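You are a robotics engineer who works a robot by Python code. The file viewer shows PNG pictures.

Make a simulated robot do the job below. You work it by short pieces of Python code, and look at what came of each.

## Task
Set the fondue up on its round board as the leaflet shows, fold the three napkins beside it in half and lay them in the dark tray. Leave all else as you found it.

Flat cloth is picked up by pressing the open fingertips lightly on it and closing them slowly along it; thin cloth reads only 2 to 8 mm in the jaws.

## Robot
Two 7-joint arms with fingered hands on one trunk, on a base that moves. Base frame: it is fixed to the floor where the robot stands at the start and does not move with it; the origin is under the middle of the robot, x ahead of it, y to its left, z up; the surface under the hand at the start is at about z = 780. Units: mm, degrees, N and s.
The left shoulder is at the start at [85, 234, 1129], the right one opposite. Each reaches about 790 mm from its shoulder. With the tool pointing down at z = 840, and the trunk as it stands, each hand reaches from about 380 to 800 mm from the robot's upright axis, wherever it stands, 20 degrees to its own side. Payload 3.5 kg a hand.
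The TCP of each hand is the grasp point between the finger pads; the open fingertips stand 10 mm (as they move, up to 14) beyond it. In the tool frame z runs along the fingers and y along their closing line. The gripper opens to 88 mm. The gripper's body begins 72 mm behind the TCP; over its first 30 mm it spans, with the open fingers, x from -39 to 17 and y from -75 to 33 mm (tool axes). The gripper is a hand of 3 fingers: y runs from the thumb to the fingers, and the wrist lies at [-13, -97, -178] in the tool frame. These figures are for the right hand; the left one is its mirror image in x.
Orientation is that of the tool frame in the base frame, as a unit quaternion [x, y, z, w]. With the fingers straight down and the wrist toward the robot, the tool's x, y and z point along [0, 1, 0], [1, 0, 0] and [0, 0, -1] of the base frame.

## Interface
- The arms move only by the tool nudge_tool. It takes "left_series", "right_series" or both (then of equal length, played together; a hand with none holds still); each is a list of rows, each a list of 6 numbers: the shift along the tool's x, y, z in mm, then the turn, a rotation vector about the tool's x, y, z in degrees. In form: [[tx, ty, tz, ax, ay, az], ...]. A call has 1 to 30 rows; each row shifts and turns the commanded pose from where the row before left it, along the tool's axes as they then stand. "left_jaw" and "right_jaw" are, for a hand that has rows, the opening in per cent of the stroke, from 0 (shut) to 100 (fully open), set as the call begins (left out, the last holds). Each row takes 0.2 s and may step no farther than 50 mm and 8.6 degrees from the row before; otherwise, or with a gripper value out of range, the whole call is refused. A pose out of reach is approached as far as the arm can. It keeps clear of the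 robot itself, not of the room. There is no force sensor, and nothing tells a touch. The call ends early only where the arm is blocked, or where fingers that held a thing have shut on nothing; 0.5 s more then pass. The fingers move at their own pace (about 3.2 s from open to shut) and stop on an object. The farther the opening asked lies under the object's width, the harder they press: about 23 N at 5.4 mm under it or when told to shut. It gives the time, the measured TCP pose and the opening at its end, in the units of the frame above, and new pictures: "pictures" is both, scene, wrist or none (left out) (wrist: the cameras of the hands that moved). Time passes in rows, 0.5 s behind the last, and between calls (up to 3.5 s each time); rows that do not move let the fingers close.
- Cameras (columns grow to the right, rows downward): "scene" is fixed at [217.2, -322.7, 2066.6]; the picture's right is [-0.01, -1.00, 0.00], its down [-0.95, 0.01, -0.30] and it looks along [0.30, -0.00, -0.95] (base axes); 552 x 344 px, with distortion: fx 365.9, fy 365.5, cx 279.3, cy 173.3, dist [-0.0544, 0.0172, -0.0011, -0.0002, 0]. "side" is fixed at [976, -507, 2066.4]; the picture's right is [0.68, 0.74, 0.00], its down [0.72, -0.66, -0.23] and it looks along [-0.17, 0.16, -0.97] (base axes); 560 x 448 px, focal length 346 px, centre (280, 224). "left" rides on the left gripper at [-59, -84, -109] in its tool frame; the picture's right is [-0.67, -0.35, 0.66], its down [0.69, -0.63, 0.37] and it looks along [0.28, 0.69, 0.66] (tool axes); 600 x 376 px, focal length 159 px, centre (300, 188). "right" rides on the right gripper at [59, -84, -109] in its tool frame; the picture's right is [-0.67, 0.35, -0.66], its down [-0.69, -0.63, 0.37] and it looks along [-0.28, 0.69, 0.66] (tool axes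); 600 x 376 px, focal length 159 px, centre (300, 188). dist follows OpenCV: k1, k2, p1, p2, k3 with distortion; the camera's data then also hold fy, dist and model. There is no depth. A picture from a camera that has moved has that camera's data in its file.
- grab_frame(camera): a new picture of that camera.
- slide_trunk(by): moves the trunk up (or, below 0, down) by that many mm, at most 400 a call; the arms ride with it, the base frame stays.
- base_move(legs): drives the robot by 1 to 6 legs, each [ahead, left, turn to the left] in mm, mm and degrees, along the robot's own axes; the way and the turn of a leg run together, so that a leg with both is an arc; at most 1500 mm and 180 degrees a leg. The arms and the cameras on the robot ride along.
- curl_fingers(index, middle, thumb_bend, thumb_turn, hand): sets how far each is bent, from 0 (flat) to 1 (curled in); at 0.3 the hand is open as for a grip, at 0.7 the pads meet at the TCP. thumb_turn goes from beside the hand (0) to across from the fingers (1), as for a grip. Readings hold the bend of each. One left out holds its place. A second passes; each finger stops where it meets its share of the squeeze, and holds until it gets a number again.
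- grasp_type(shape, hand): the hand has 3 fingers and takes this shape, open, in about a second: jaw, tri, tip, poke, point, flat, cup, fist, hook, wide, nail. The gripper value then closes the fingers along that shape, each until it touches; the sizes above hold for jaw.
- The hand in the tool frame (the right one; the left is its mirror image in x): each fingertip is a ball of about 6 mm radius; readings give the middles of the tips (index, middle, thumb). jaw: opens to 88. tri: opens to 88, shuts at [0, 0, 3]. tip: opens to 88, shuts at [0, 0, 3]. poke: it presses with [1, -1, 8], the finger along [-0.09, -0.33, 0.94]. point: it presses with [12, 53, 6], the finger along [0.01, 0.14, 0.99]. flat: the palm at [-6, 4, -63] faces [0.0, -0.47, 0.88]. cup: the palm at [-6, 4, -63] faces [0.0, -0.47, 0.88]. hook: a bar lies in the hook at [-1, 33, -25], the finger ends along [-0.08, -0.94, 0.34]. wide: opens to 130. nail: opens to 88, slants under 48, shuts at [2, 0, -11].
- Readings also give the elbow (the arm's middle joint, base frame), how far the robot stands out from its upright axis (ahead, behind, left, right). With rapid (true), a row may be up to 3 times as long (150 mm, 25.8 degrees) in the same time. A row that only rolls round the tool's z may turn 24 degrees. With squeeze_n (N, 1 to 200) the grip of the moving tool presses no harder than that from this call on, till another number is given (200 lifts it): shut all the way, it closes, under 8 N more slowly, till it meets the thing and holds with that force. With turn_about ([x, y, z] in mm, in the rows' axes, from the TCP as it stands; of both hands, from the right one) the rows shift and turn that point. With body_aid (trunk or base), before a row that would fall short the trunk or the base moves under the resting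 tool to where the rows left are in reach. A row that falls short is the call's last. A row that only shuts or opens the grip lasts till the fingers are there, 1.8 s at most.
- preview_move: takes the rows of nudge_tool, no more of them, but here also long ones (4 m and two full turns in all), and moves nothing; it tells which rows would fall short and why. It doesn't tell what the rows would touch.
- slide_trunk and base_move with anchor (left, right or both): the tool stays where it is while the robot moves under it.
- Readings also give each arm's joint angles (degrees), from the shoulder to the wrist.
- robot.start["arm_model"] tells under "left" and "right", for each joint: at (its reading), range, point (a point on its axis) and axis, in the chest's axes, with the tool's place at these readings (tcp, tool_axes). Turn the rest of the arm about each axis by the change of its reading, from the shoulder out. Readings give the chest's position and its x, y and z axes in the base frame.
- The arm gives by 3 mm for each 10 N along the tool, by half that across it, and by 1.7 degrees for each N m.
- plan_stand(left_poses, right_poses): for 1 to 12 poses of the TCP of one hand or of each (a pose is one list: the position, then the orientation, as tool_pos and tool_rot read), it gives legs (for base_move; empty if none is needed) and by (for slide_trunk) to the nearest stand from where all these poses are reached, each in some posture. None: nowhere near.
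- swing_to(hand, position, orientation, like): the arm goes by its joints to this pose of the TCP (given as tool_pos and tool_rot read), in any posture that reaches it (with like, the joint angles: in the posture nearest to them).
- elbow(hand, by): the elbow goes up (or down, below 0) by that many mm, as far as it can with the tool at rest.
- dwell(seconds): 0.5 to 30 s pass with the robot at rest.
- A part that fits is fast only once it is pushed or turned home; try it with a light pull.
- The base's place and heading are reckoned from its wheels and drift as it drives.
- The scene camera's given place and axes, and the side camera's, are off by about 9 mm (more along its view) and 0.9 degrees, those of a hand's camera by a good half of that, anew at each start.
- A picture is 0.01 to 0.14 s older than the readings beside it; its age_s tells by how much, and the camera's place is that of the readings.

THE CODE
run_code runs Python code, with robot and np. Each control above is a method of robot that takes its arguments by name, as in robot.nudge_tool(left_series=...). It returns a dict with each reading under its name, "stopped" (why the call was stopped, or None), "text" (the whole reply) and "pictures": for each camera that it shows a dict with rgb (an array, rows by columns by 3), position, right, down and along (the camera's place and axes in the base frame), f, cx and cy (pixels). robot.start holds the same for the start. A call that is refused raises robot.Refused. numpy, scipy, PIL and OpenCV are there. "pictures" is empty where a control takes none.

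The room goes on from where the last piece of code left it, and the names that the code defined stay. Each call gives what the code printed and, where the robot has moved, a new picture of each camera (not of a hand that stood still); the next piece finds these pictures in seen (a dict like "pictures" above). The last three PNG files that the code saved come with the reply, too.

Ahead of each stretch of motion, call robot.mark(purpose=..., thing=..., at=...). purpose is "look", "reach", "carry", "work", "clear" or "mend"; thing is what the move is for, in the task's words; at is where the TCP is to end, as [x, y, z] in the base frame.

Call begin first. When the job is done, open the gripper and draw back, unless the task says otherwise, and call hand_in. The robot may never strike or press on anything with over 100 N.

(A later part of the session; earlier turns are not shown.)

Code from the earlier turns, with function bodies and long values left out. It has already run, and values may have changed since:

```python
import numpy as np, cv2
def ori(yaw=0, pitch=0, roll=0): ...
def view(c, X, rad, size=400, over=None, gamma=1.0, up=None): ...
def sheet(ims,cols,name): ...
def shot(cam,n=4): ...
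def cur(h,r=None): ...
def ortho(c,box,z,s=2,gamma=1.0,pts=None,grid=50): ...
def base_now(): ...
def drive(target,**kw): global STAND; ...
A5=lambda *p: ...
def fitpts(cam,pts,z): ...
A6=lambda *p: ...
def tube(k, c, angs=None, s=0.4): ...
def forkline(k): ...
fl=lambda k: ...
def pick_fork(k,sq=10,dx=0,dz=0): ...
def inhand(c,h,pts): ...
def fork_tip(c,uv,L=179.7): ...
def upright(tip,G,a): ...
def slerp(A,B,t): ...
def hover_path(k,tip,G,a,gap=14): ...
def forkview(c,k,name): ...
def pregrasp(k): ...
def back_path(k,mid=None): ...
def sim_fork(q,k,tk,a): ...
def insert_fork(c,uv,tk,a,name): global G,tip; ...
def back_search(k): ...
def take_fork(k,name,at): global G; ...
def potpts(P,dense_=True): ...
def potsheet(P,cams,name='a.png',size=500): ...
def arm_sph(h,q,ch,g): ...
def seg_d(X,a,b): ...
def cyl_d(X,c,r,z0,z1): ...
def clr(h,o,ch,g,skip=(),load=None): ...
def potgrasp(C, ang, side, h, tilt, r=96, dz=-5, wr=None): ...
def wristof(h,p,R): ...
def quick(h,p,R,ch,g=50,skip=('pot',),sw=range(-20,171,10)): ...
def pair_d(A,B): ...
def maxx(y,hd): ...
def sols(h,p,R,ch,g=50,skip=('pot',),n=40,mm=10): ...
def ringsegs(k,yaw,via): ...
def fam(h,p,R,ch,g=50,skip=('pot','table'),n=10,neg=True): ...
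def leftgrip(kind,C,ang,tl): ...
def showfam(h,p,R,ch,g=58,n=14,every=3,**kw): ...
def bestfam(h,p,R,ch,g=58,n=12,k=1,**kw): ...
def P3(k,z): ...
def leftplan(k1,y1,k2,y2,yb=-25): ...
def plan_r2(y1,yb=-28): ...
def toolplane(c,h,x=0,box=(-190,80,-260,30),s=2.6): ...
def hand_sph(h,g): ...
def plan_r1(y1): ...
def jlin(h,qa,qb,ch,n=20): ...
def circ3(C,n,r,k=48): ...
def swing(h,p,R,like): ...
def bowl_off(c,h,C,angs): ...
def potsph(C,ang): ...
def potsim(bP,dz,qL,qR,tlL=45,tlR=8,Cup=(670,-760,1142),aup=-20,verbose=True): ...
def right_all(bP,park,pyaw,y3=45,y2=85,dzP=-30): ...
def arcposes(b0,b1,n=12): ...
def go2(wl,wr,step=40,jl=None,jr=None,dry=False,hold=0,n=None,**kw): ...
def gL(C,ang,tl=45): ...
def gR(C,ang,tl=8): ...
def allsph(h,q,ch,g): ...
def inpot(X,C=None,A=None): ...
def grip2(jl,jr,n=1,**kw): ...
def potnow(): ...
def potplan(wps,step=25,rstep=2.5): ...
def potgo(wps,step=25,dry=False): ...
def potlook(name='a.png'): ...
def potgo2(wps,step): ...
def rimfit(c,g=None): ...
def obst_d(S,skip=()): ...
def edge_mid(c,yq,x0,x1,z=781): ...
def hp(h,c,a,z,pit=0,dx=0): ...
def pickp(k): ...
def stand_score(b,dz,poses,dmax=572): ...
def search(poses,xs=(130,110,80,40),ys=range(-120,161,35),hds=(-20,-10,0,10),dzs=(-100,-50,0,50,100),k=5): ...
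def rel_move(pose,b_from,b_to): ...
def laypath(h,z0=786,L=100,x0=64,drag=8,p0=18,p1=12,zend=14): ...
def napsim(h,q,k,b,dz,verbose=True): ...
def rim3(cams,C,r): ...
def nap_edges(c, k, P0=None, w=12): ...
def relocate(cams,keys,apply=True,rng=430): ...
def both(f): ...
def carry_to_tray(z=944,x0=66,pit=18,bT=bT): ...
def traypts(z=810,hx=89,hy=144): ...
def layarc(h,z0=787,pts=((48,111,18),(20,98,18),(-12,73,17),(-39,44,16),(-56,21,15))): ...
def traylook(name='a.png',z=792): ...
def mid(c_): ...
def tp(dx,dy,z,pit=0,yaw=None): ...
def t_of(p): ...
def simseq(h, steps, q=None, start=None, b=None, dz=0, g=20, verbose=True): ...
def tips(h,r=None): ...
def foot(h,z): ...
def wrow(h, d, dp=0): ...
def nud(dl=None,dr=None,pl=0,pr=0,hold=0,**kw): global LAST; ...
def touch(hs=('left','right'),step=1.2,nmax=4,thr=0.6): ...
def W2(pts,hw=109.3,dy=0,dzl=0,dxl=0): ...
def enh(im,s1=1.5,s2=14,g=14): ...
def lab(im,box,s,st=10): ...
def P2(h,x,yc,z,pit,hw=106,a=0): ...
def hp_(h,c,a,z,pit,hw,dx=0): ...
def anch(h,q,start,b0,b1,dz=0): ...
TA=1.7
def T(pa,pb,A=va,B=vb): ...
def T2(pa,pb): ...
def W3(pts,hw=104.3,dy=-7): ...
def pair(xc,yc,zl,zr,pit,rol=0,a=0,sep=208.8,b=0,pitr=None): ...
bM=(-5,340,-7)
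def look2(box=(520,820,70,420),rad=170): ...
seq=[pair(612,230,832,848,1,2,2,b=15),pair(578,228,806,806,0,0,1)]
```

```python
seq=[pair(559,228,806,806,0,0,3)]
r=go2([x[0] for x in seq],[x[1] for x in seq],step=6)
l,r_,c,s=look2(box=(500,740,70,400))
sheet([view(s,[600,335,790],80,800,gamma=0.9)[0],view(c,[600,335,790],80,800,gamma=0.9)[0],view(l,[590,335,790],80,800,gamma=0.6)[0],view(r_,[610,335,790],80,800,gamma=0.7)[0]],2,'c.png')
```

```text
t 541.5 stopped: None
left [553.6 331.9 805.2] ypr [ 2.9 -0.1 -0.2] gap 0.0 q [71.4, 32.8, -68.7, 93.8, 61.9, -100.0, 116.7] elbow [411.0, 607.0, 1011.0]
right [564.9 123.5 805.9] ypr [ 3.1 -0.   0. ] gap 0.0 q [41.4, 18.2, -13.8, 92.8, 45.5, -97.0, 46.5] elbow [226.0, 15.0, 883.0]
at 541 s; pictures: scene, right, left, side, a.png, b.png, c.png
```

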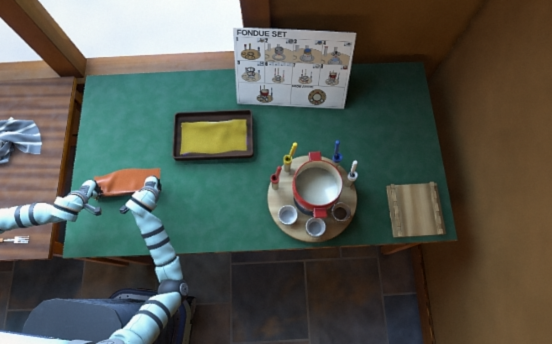

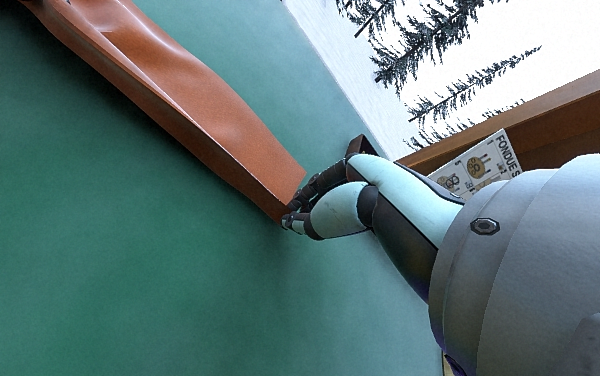

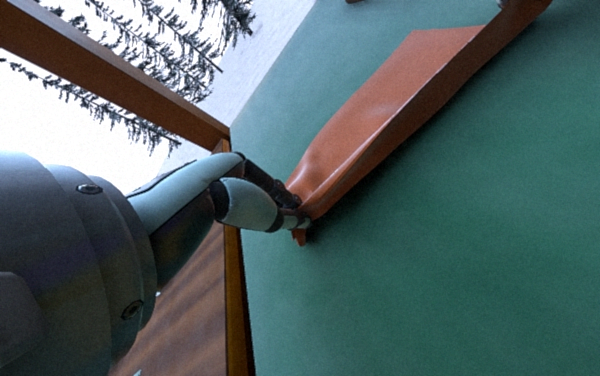

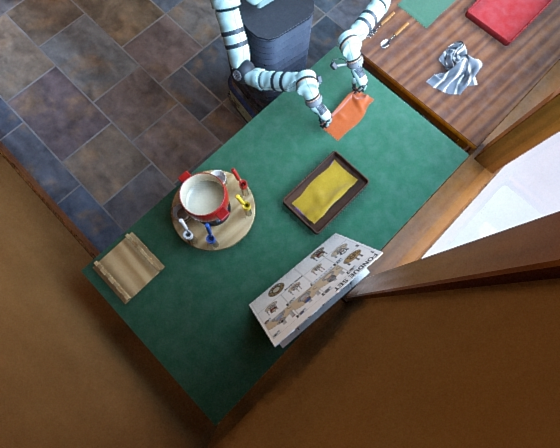

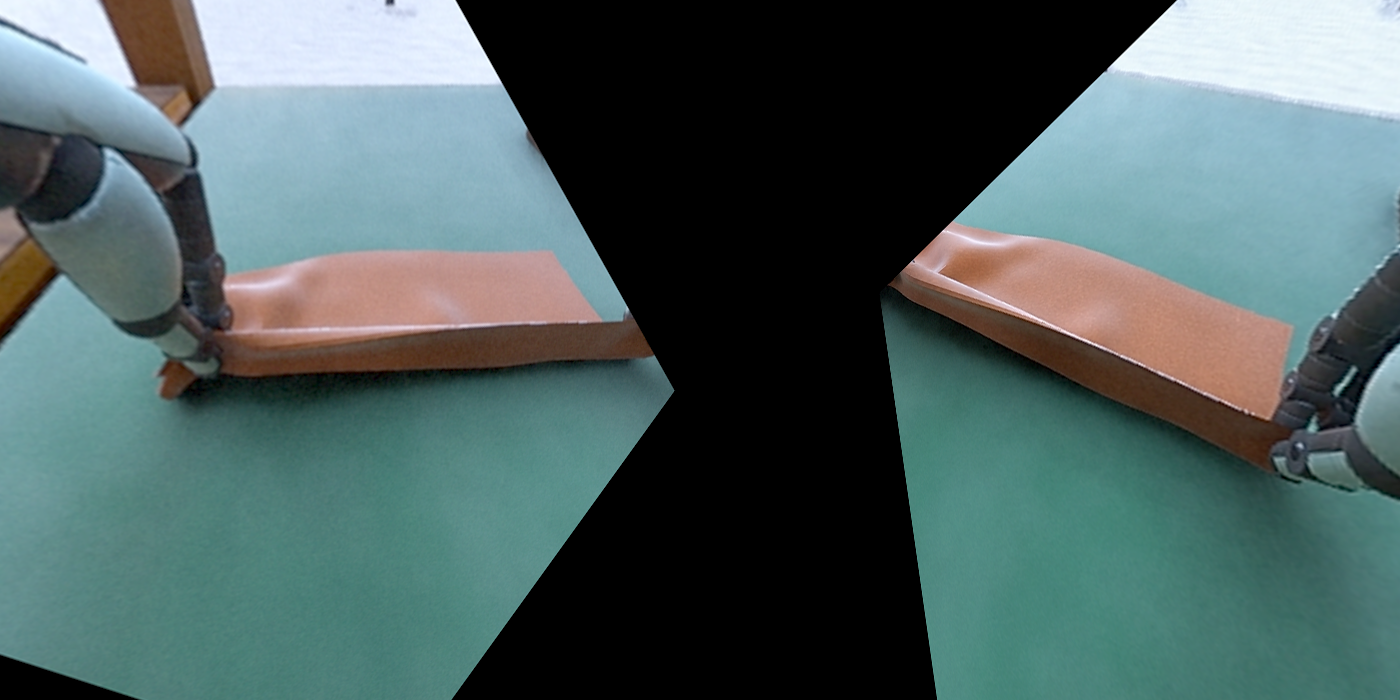

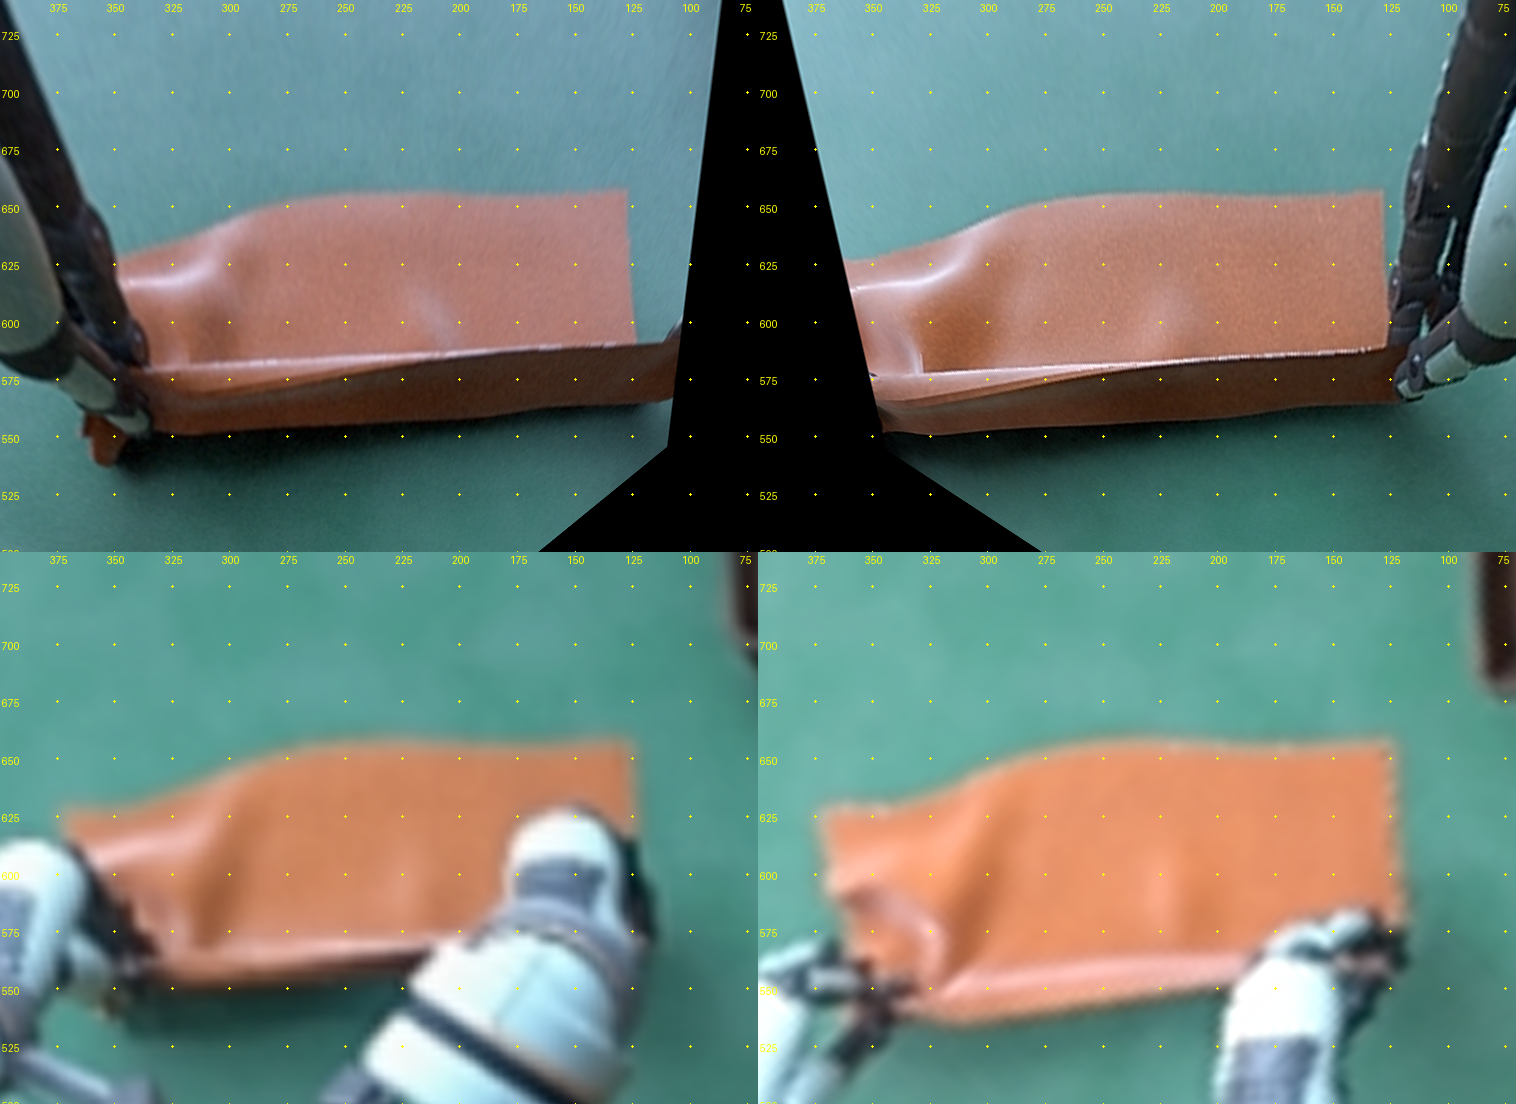

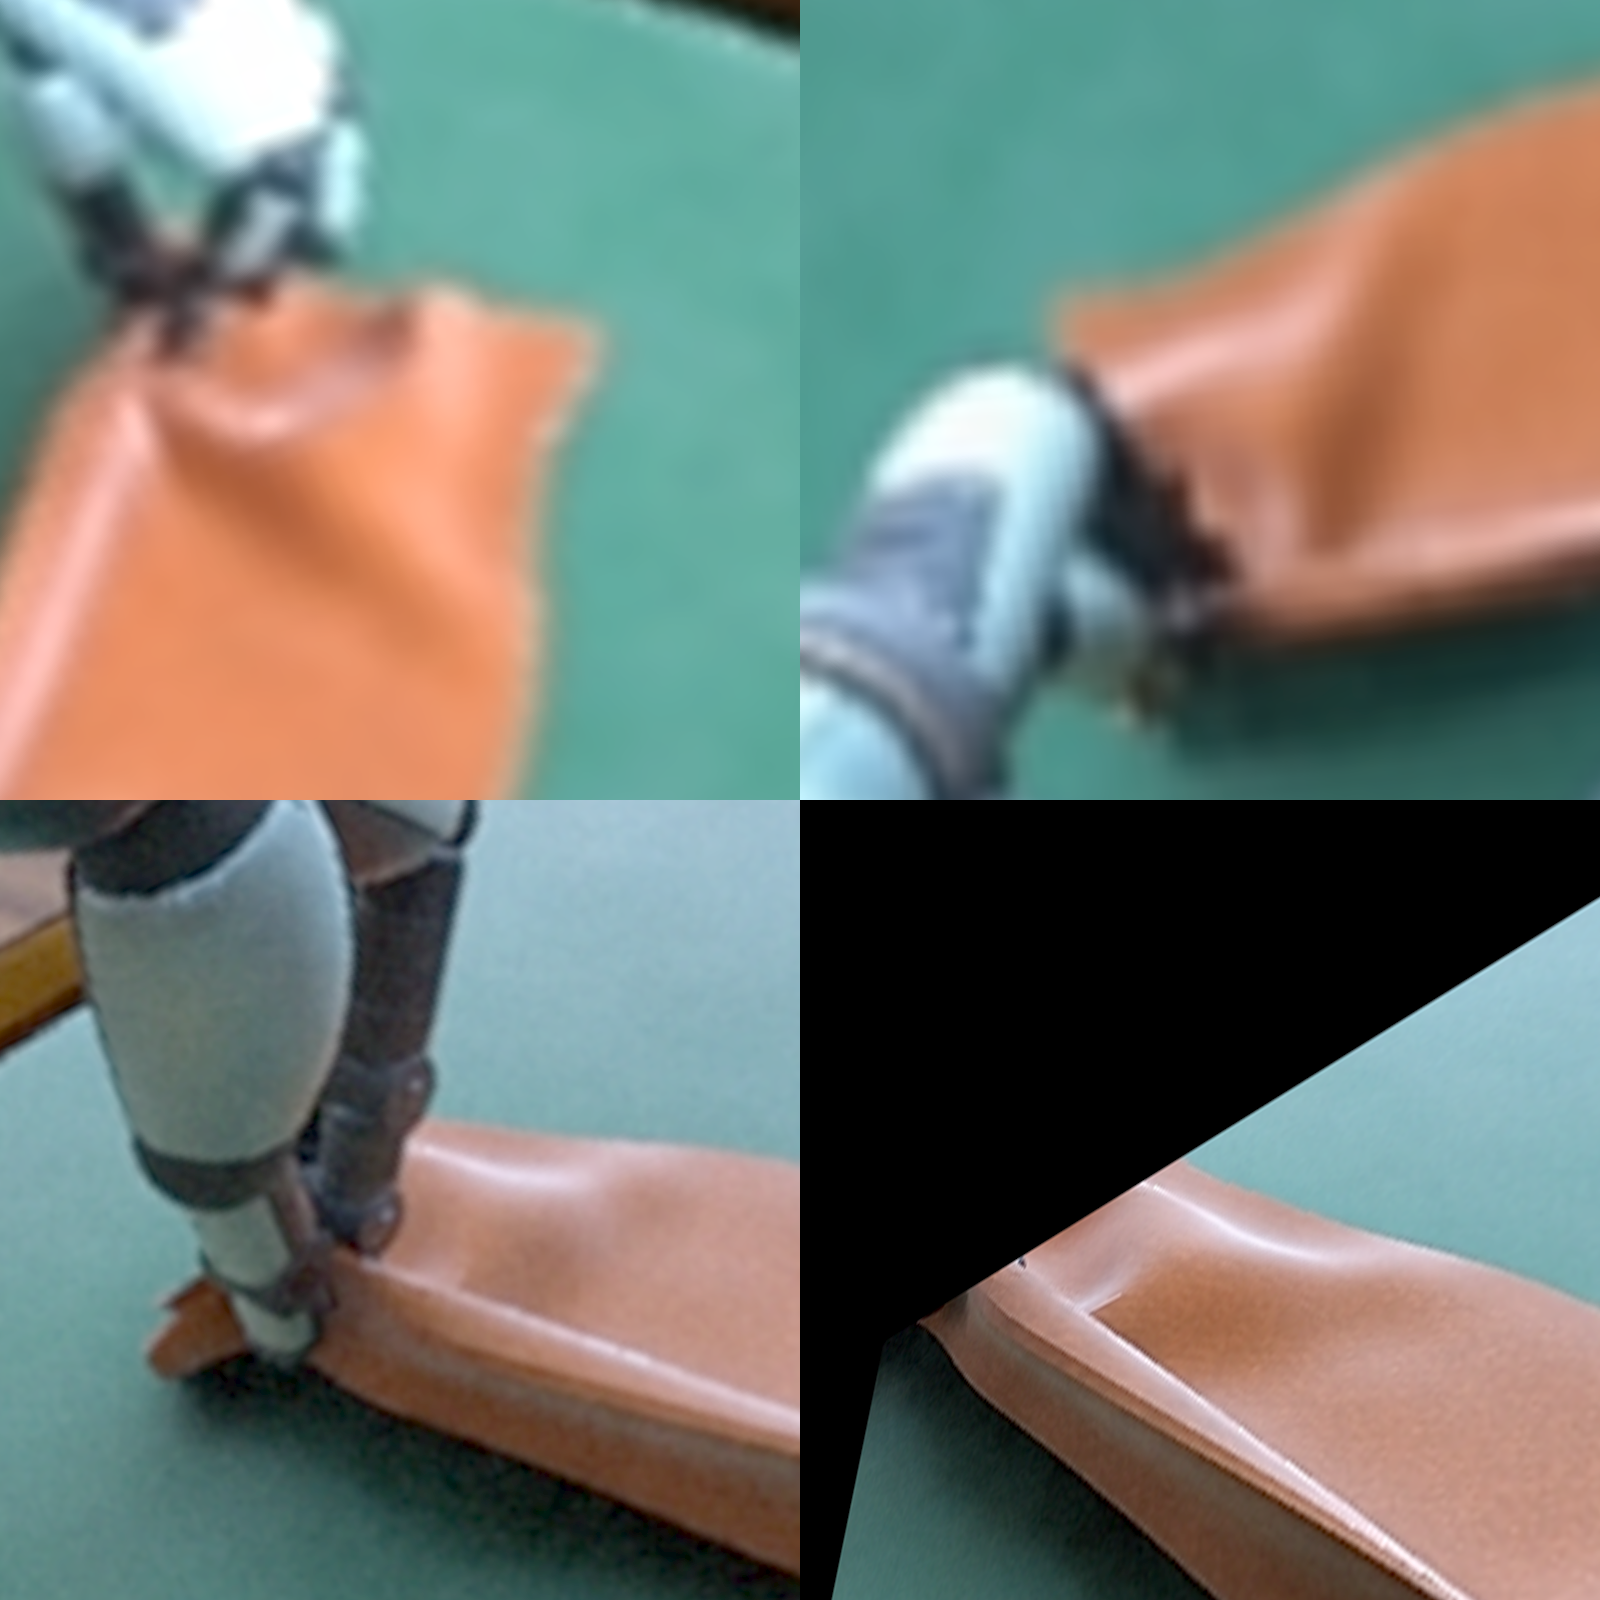

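```python
robot.mark(purpose='carry',thing='orange napkin',at=list(map(float,tp(-42,-9,822)[0])))
b0=base_now(); bT=np.array([110,88,-10.])
HW=104.4; DY=-10
def lp(a,z,p,ro,b=0,dzl=0):
    e=(b,) if b else ()
    return (tp(a,DY+HW,z+dzl,p)[0],ori(TA,p,ro))+e, tp(a,DY-HW,z,p)+e
fin=[rel_move(x,bT,b0) for x in lp(30,946,12,7)]
mid_=pair(622,224,885,885,6,4,4,b=40)
lay=[lp(64,930,14,7,10),lp(54,908,13,7,15),lp(10,862,8,4,20),lp(-36,824,2,0)]
for i,h in enumerate(('left','right')):
    simseq(h,[('up',[mid_[i],fin[i]]),('drive','base',bT),('lay',[x[i] for x in lay])])
r=go2([mid_[0],fin[0]],[mid_[1],fin[1]],step=20)
```

```text
up q [90, 25, -65, 64, 62, -97, 99] elb [398, 543, 1094] | elb min z 1012 y 542..614 | marg [80, 48, 79, 51, 99, 60, 56] | min|j6| 96 d 462..550 {'fred': 498, 'board': 531, 'fyel': 546, 'pot': 582}
   drive tcp [810.  22. 946.] {'fred': 233, 'board': 302, 'fyel': 254, 'pot': 320}
   lay q [78, 26, -67, 75, 60, -91, 107] elb [520, 293, 1028] | elb min z 1028 y 240..292 | marg [79, 44, 79, 51, 103, 70, 65] | min|j6| 85 d 520..573 {'fred': 236, 'board': 250, 'fyel': 256, 'pot': 312}
   up q [69, 20, -11, 62, 46, -80, 32] elb [311, 36, 999] | elb min z 885 y 19..35 | marg [101, 41, 134, 52, 117, 67, 126] | min|j6| 79 d 461..552 {'fred': 317, 'board': 335, 'fyel': 378, 'pot': 387}
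   drive tcp [ 816. -186.  946.] {'fred': 16, 'board': 167, 'fyel': 74, 'pot': 94, 'leaflet': 107}
   lay q [55, 19, -13, 71, 46, -84, 35] elb [367, -249, 931] | elb min z 931 y -248..-226 | marg [96, 42, 134, 46, 118, 80, 137] | min|j6| 66 d 527..579 {'fred': 16, 'fyel': 70, 'leaflet': 74, 'board': 81}
t 544.3 stopped: None
left [690.  320.5 946.1] ypr [ 5.2 11.8  7.4] gap 0.0 q [90.3, 24.4, -64.8, 64.0, 61.4, -97.4, 98.8] elbow [432.0, 531.0, 1094.0]
right [709.2 113.3 945.7] ypr [ 4.9 11.9 -0.2] gap 0.0 q [68.9, 20.1, -10.8, 63.2, 45.5, -80.3, 32.7] elbow [327.0, 29.0, 999.0]
at 544 s; pictures: scene, right, left, side
```

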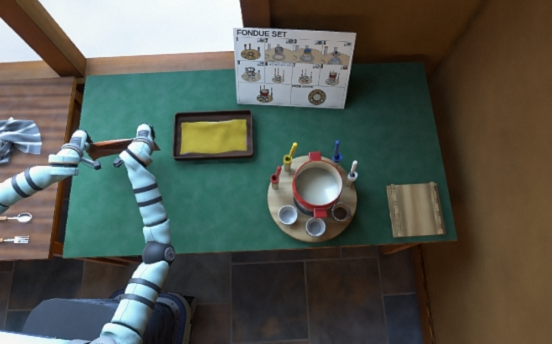

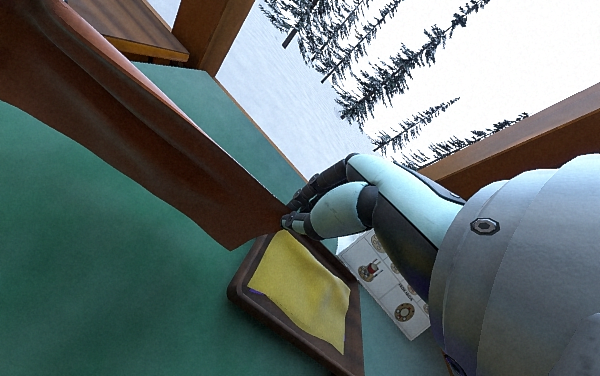

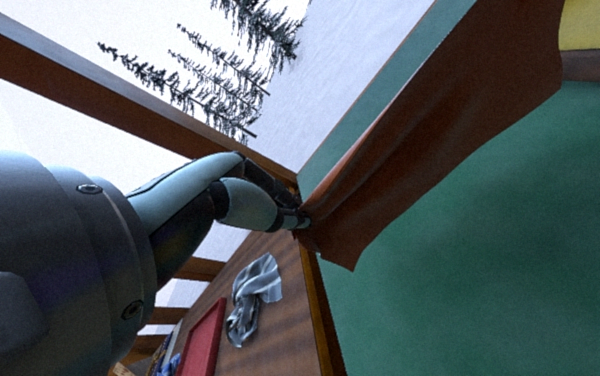

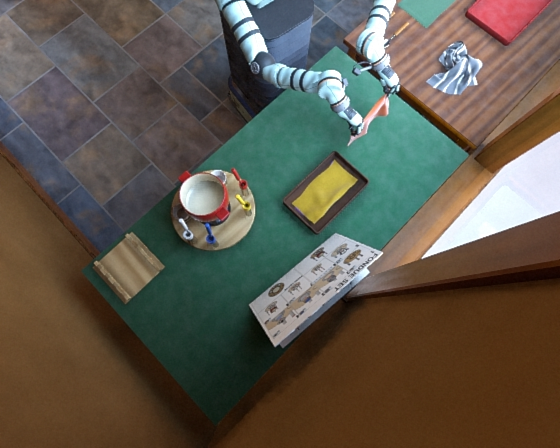

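```python
r=drive((110,100,-10))
l=shot('left',2); r_=shot('right',2); c=shot('scene',4); s=shot('side',6)
print(t_of(cur('left')[0]),t_of(cur('right')[0]))
P=np.vstack(traypts(812))
sheet([ortho(k,(660,905,-235,130),812,2.3,0.7,pts=P,grid=25) for k in (l,r_,c,s)],2,'a.png')
m=(cur('left')[0]+cur('right')[0])/2
sheet([view(l,m+[0,30,-65],170,800,gamma=0.6)[0],view(s,m+[0,0,-55],170,800)[0]],2,'b.png')
for i,h in enumerate(('left','right')): simseq(h,[('lay',[x[i] for x in lay])])
```

```text
t 547.4 stopped: None
left [808.9  32.3 946.8] ypr [ 1.7 12.   7.4] gap 0.0 q [90.3, 24.5, -64.8, 64.2, 61.5, -97.5, 98.9] elbow [556.0, 256.0, 1095.0]
right [ 816.  -175.6  946.2] ypr [ 1.5 12.  -0.1] gap 0.0 q [68.9, 20.1, -10.8, 63.1, 45.6, -80.1, 32.6] elbow [420.0, -239.0, 999.0]
base [131.2, 100.5, -11.9] [113.9 100.4  -9.9]
[ 28.96963774 104.47970631] [  29.97803239 -103.5178493 ]
   lay q [78, 24, -67, 72, 60, -92, 106] elb [522, 295, 1027] | elb min z 1026 y 241..294 | marg [78, 41, 79, 47, 104, 69, 66] | min|j6| 84 d 526..579 {'fred': 242, 'board': 253, 'fyel': 266, 'pot': 315}
   lay q [54, 20, -12, 71, 47, -83, 33] elb [370, -241, 932] | elb min z 931 y -240..-217 | marg [97, 42, 134, 46, 117, 81, 139] | min|j6| 65 d 527..579 {'fred': 23, 'leaflet': 70, 'fyel': 73, 'board': 84}
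at 548 s; pictures: scene, right, left, side, a.png, b.png
```

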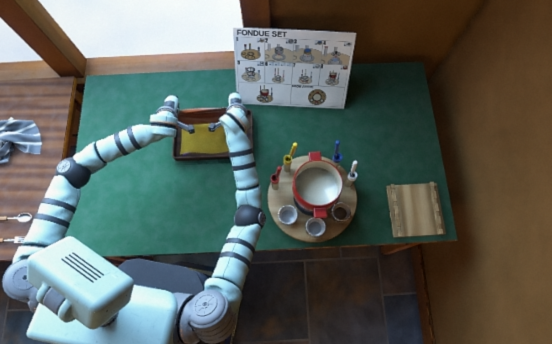

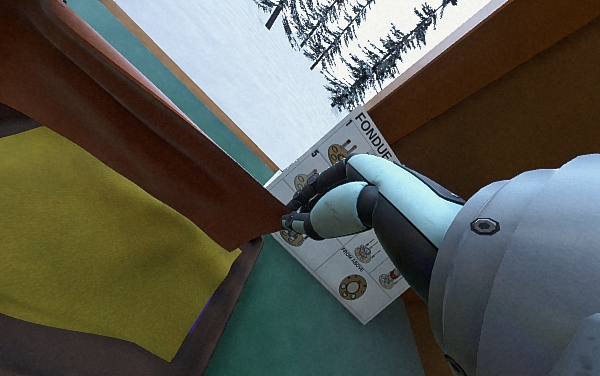

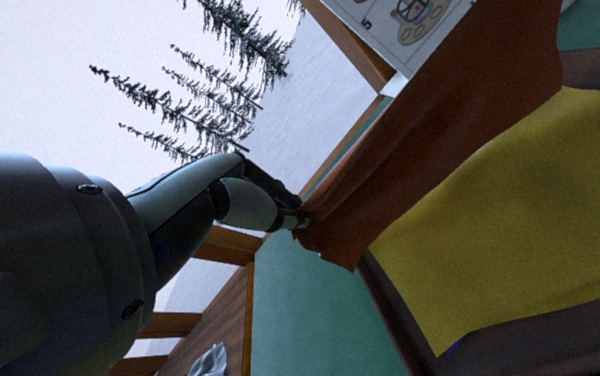

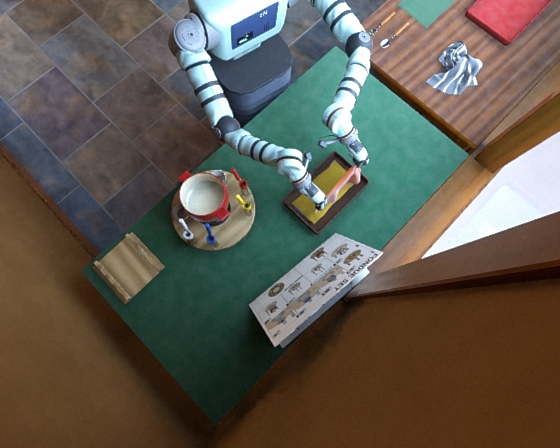

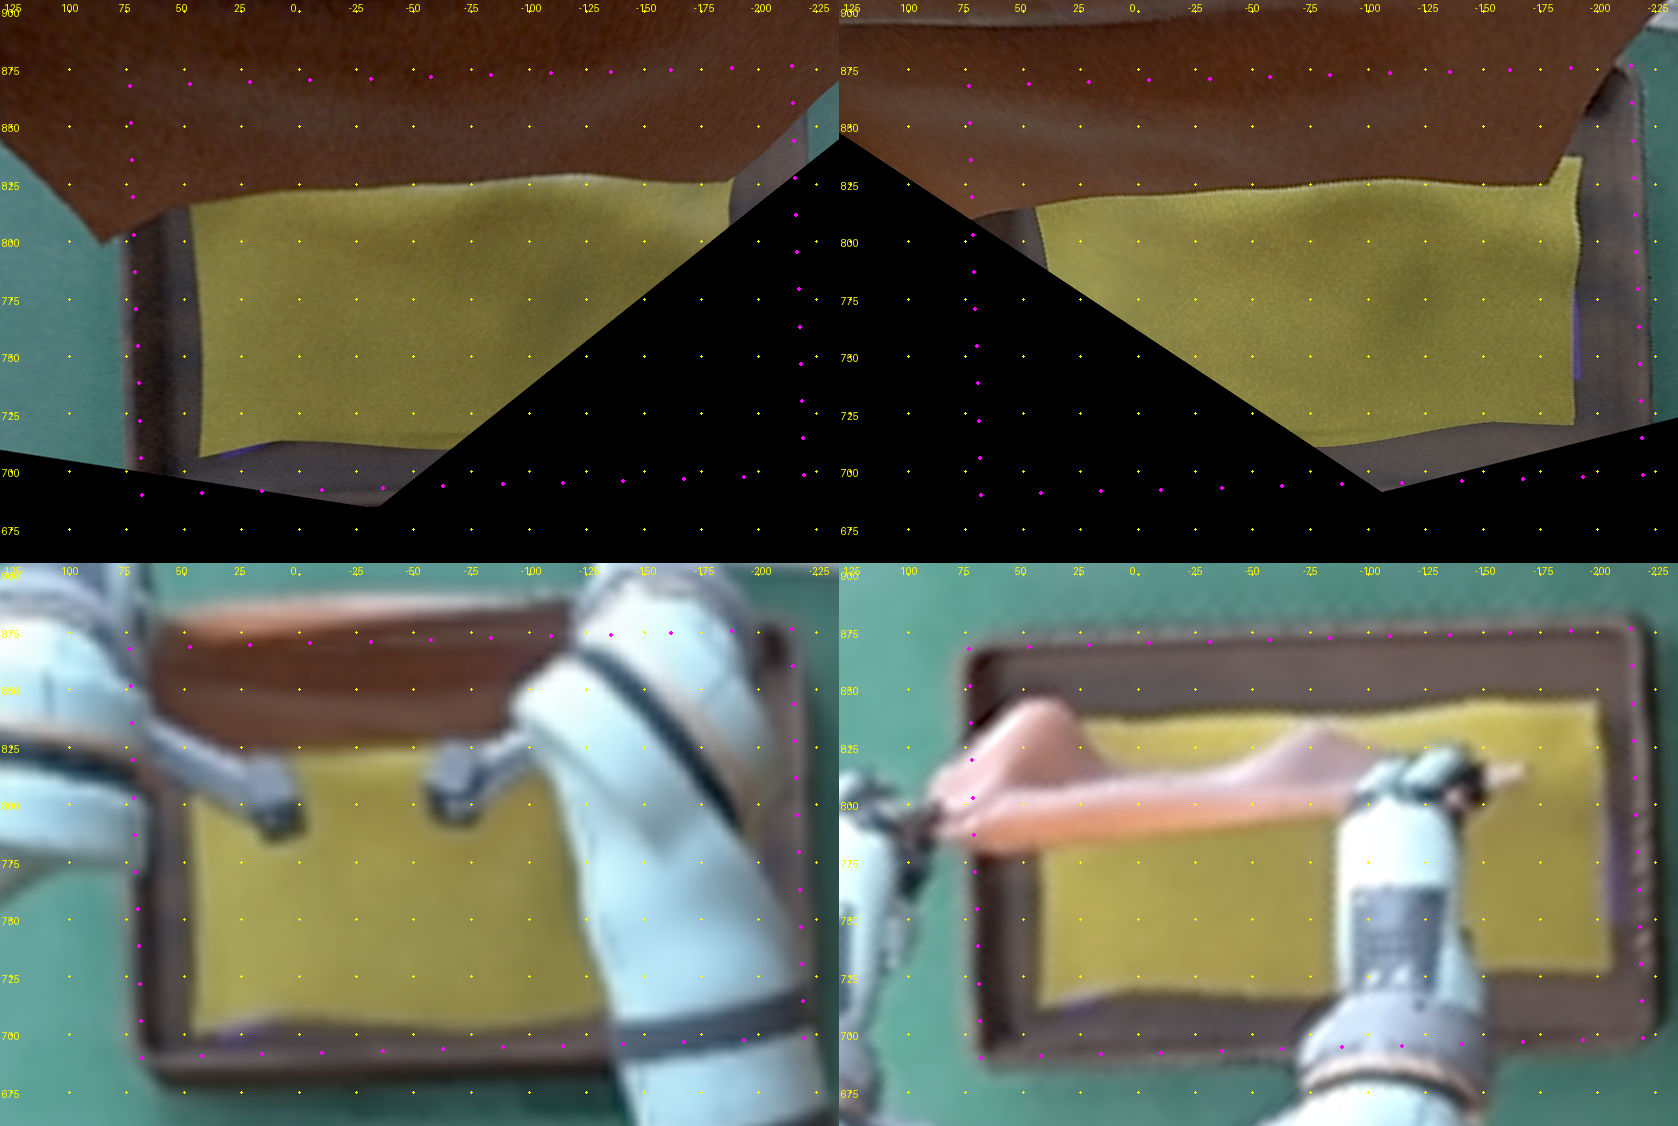

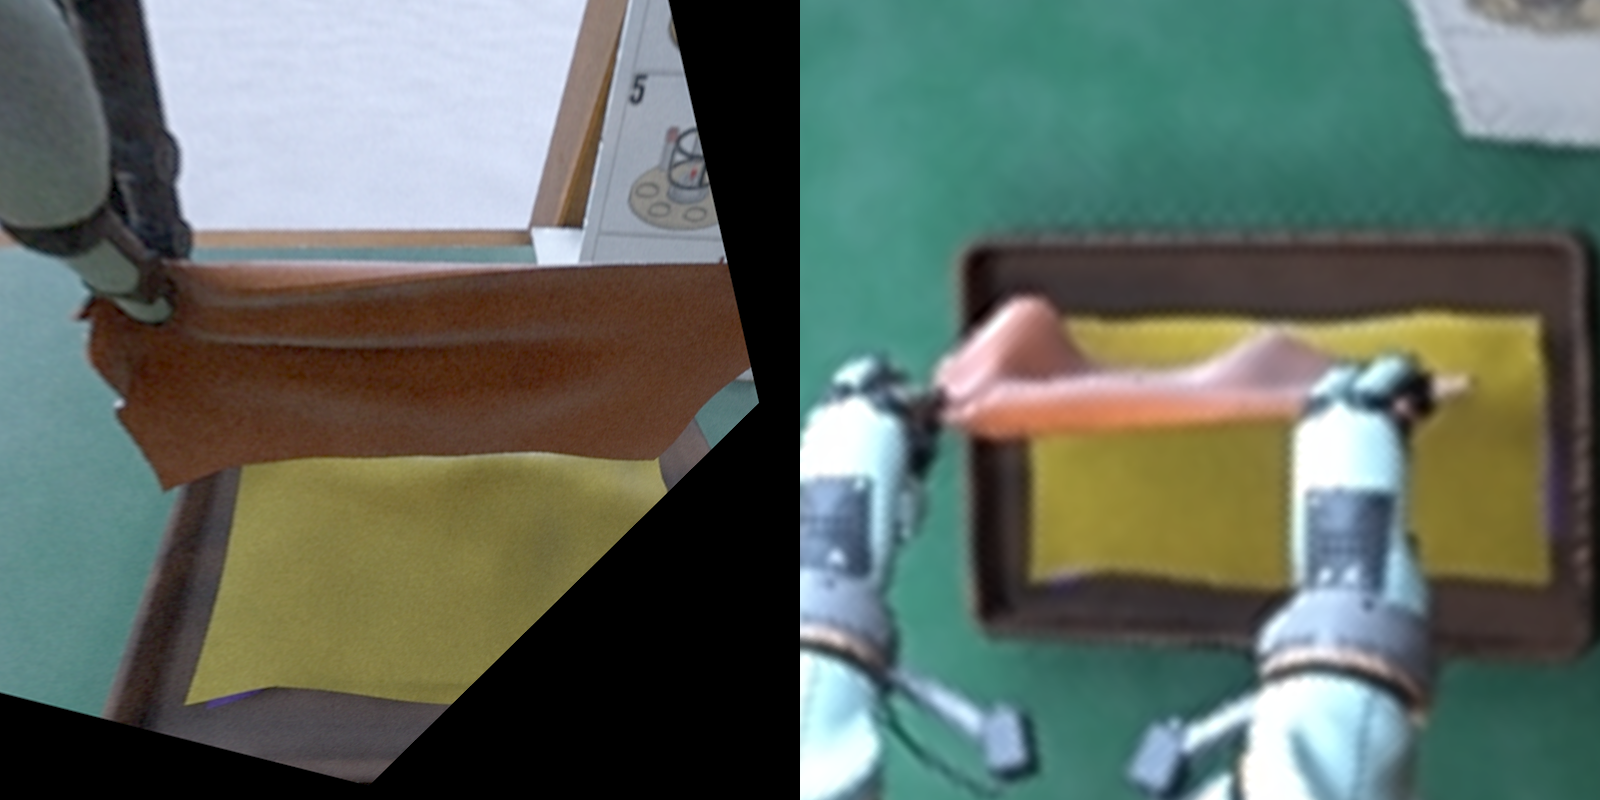

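```python
DY=-17
lay=[lp(60,932,13,7,10),lp(53,913,13,7,12),lp(14,871,8,4,20),lp(-20,838,4,1)]
r=go2([x[0] for x in lay],[x[1] for x in lay],step=10)
l,r_,c,s=traylook(z=806)
sheet([view(s,[790,20,805],90,800,gamma=0.9)[0],view(l,[790,20,805],90,800,gamma=0.6)[0]],2,'c.png')
```

```text
t 551.5 stopped: None
left [760.3  13.2 837.6] ypr [2.  4.1 0.9] gap 0.0 q [80.2, 22.3, -66.7, 67.8, 58.7, -90.7, 104.6] elbow [545.0, 264.0, 1037.0]
right [ 766.1 -194.8  838. ] ypr [1.5 4.  0.3] gap 0.0 q [56.7, 20.4, -11.5, 67.7, 46.4, -80.5, 31.1] elbow [381.1, -251.0, 944.0]
at 552 s; pictures: scene, right, left, side, a.png, b.png, c.png
```

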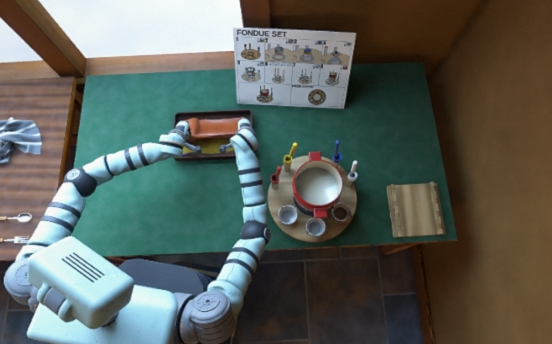

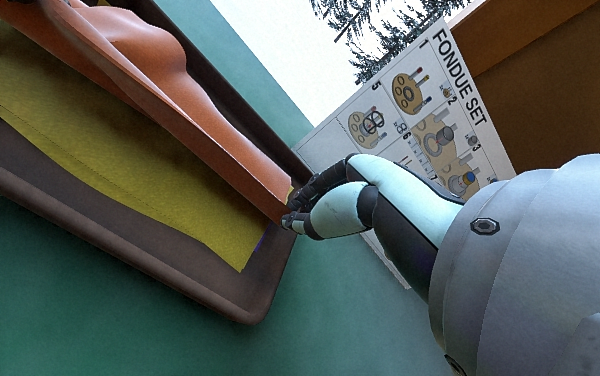

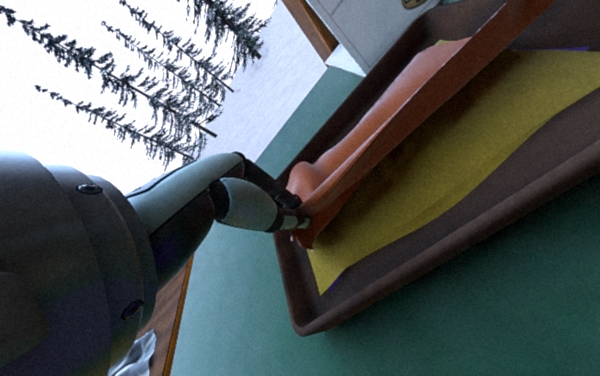

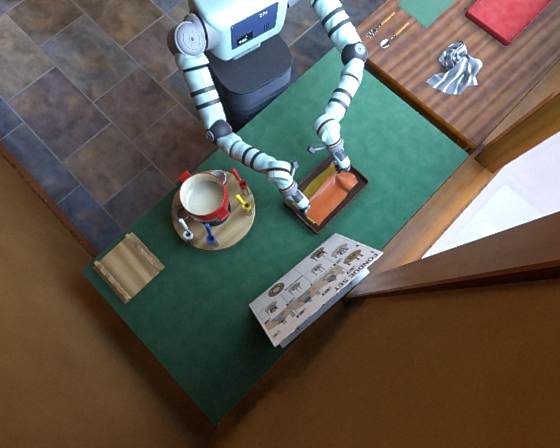

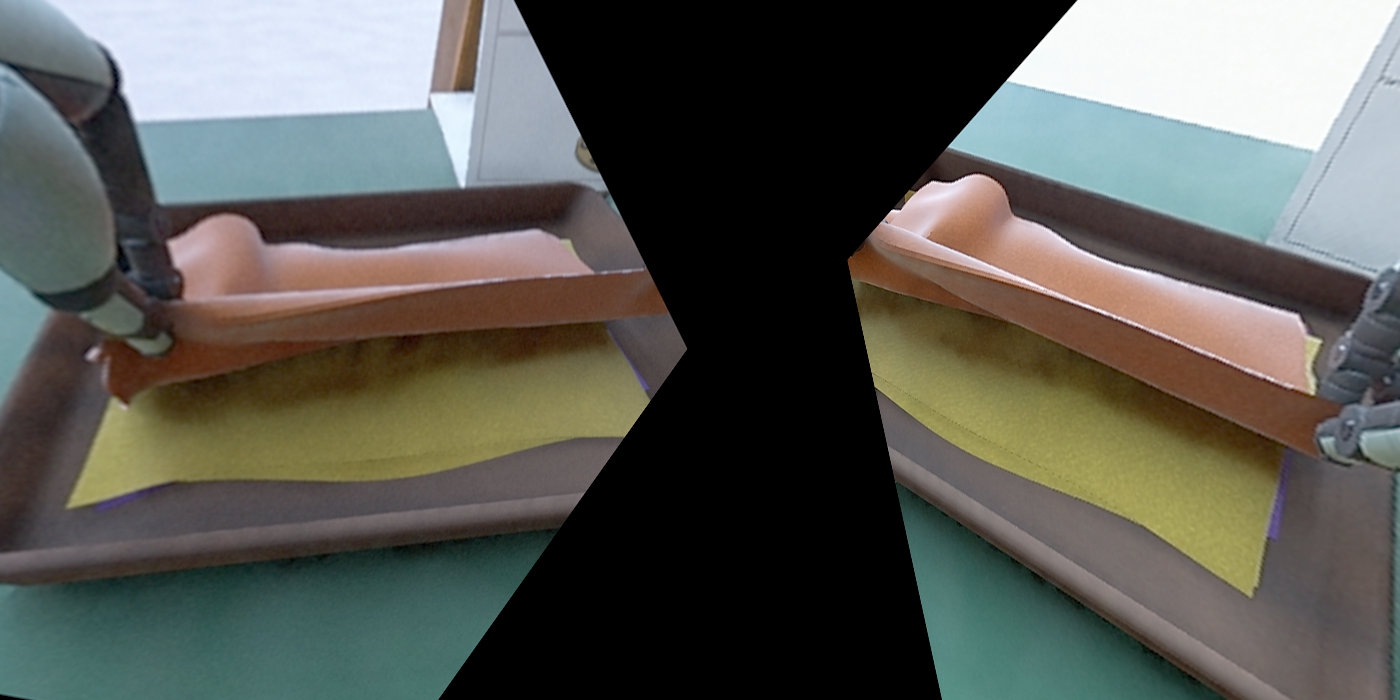

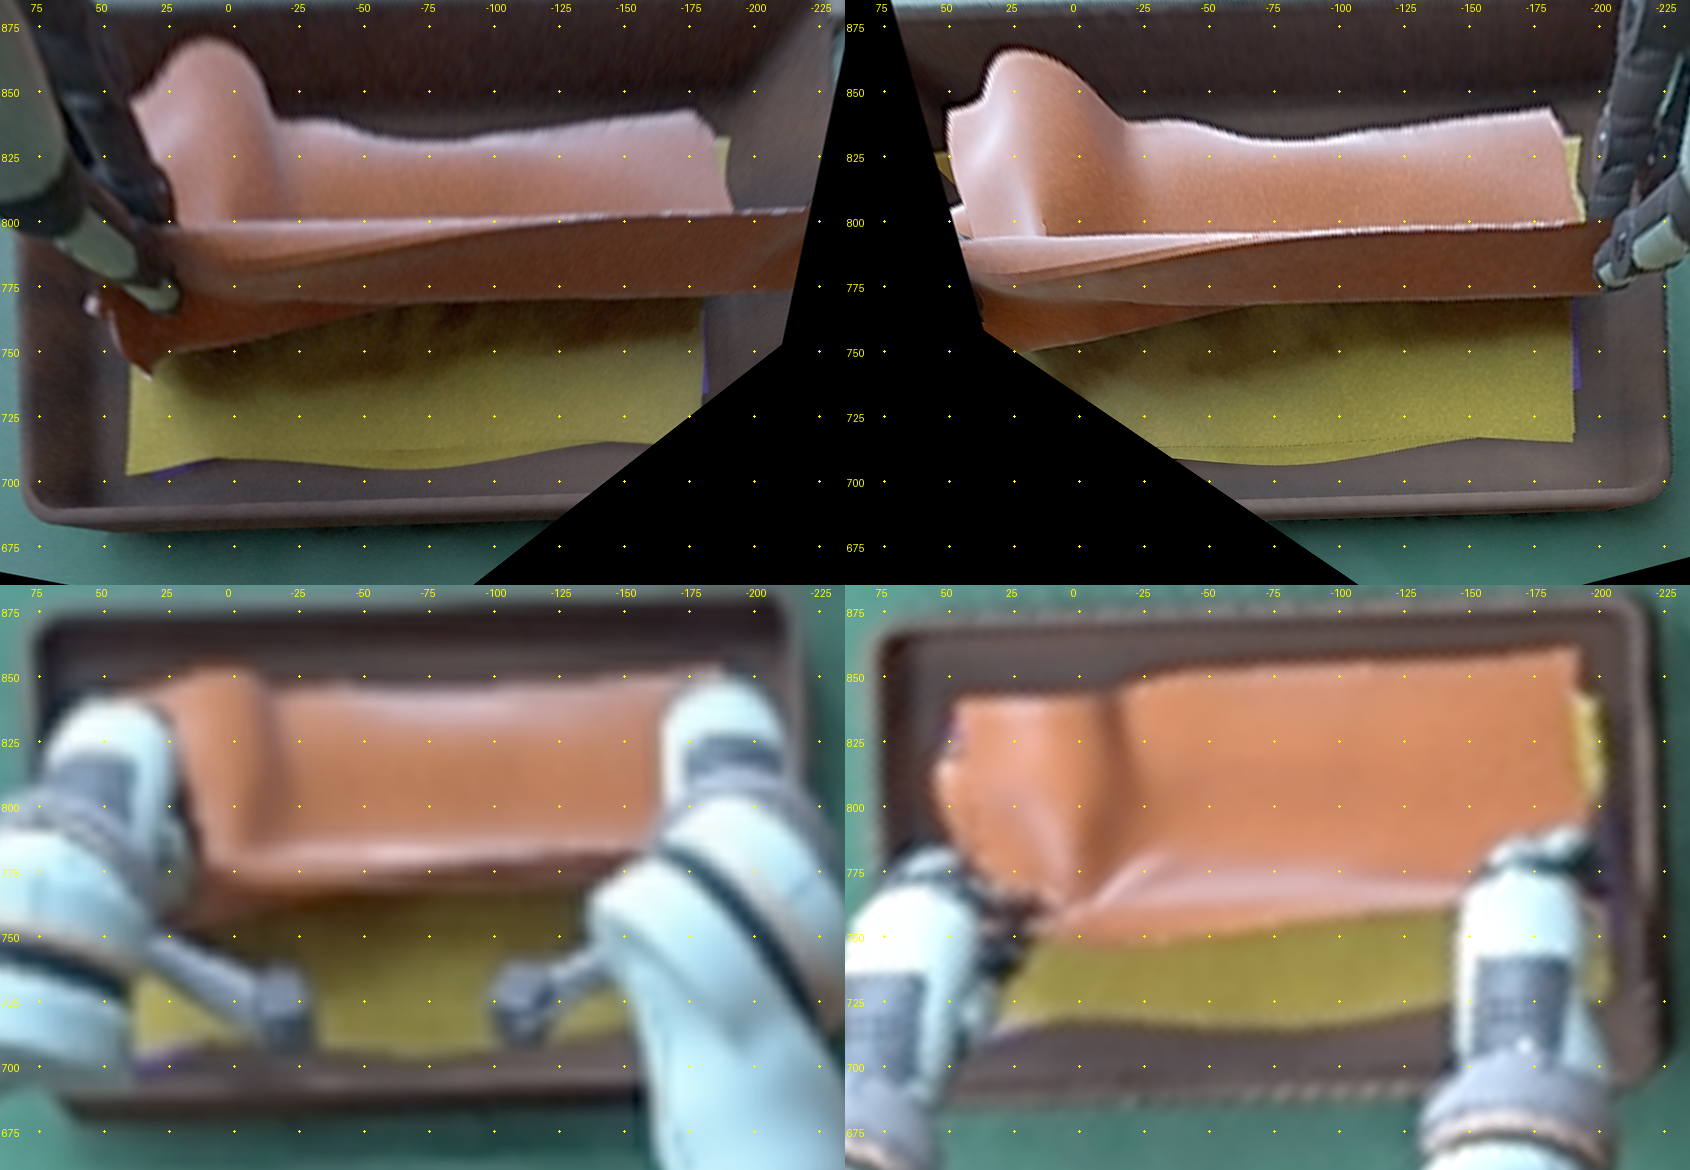

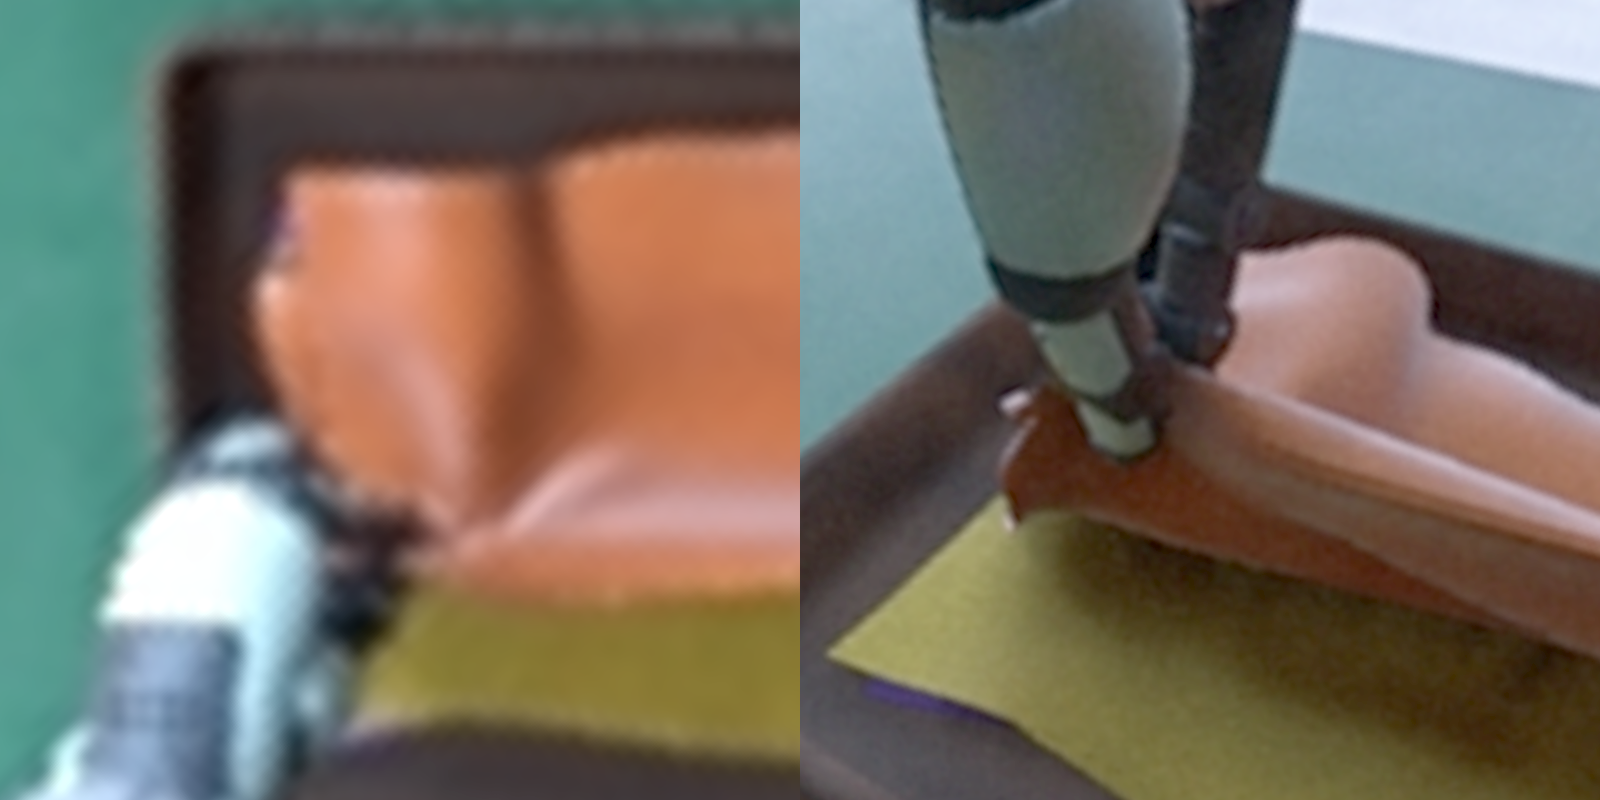

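```python
wl=[(tp(-42,-14+HW,822)[0],ori(TA+11,2,6))]; wr=[tp(-42,-14-HW,822,2)]
r=go2(wl,wr,step=7)
l,r_,c,s=traylook(z=806)
sheet([view(s,[780,20,805],90,800,gamma=0.9)[0],view(l,[780,20,805],90,800,gamma=0.6)[0]],2,'c.png')
```

```text
t 553.1 stopped: None
left [738.6  16.8 822.7] ypr [12.3  2.2  6. ] gap 0.0 q [80.2, 16.4, -66.3, 62.9, 63.5, -105.6, 116.4] elbow [536.0, 235.0, 1029.0]
right [ 745.  -192.2  821.4] ypr [ 1.7  2.  -0.4] gap 0.0 q [53.0, 20.2, -11.9, 72.4, 46.3, -83.7, 33.2] elbow [367.0, -253.0, 929.0]
at 553 s; pictures: scene, right, left, side, a.png, b.png, c.png
```

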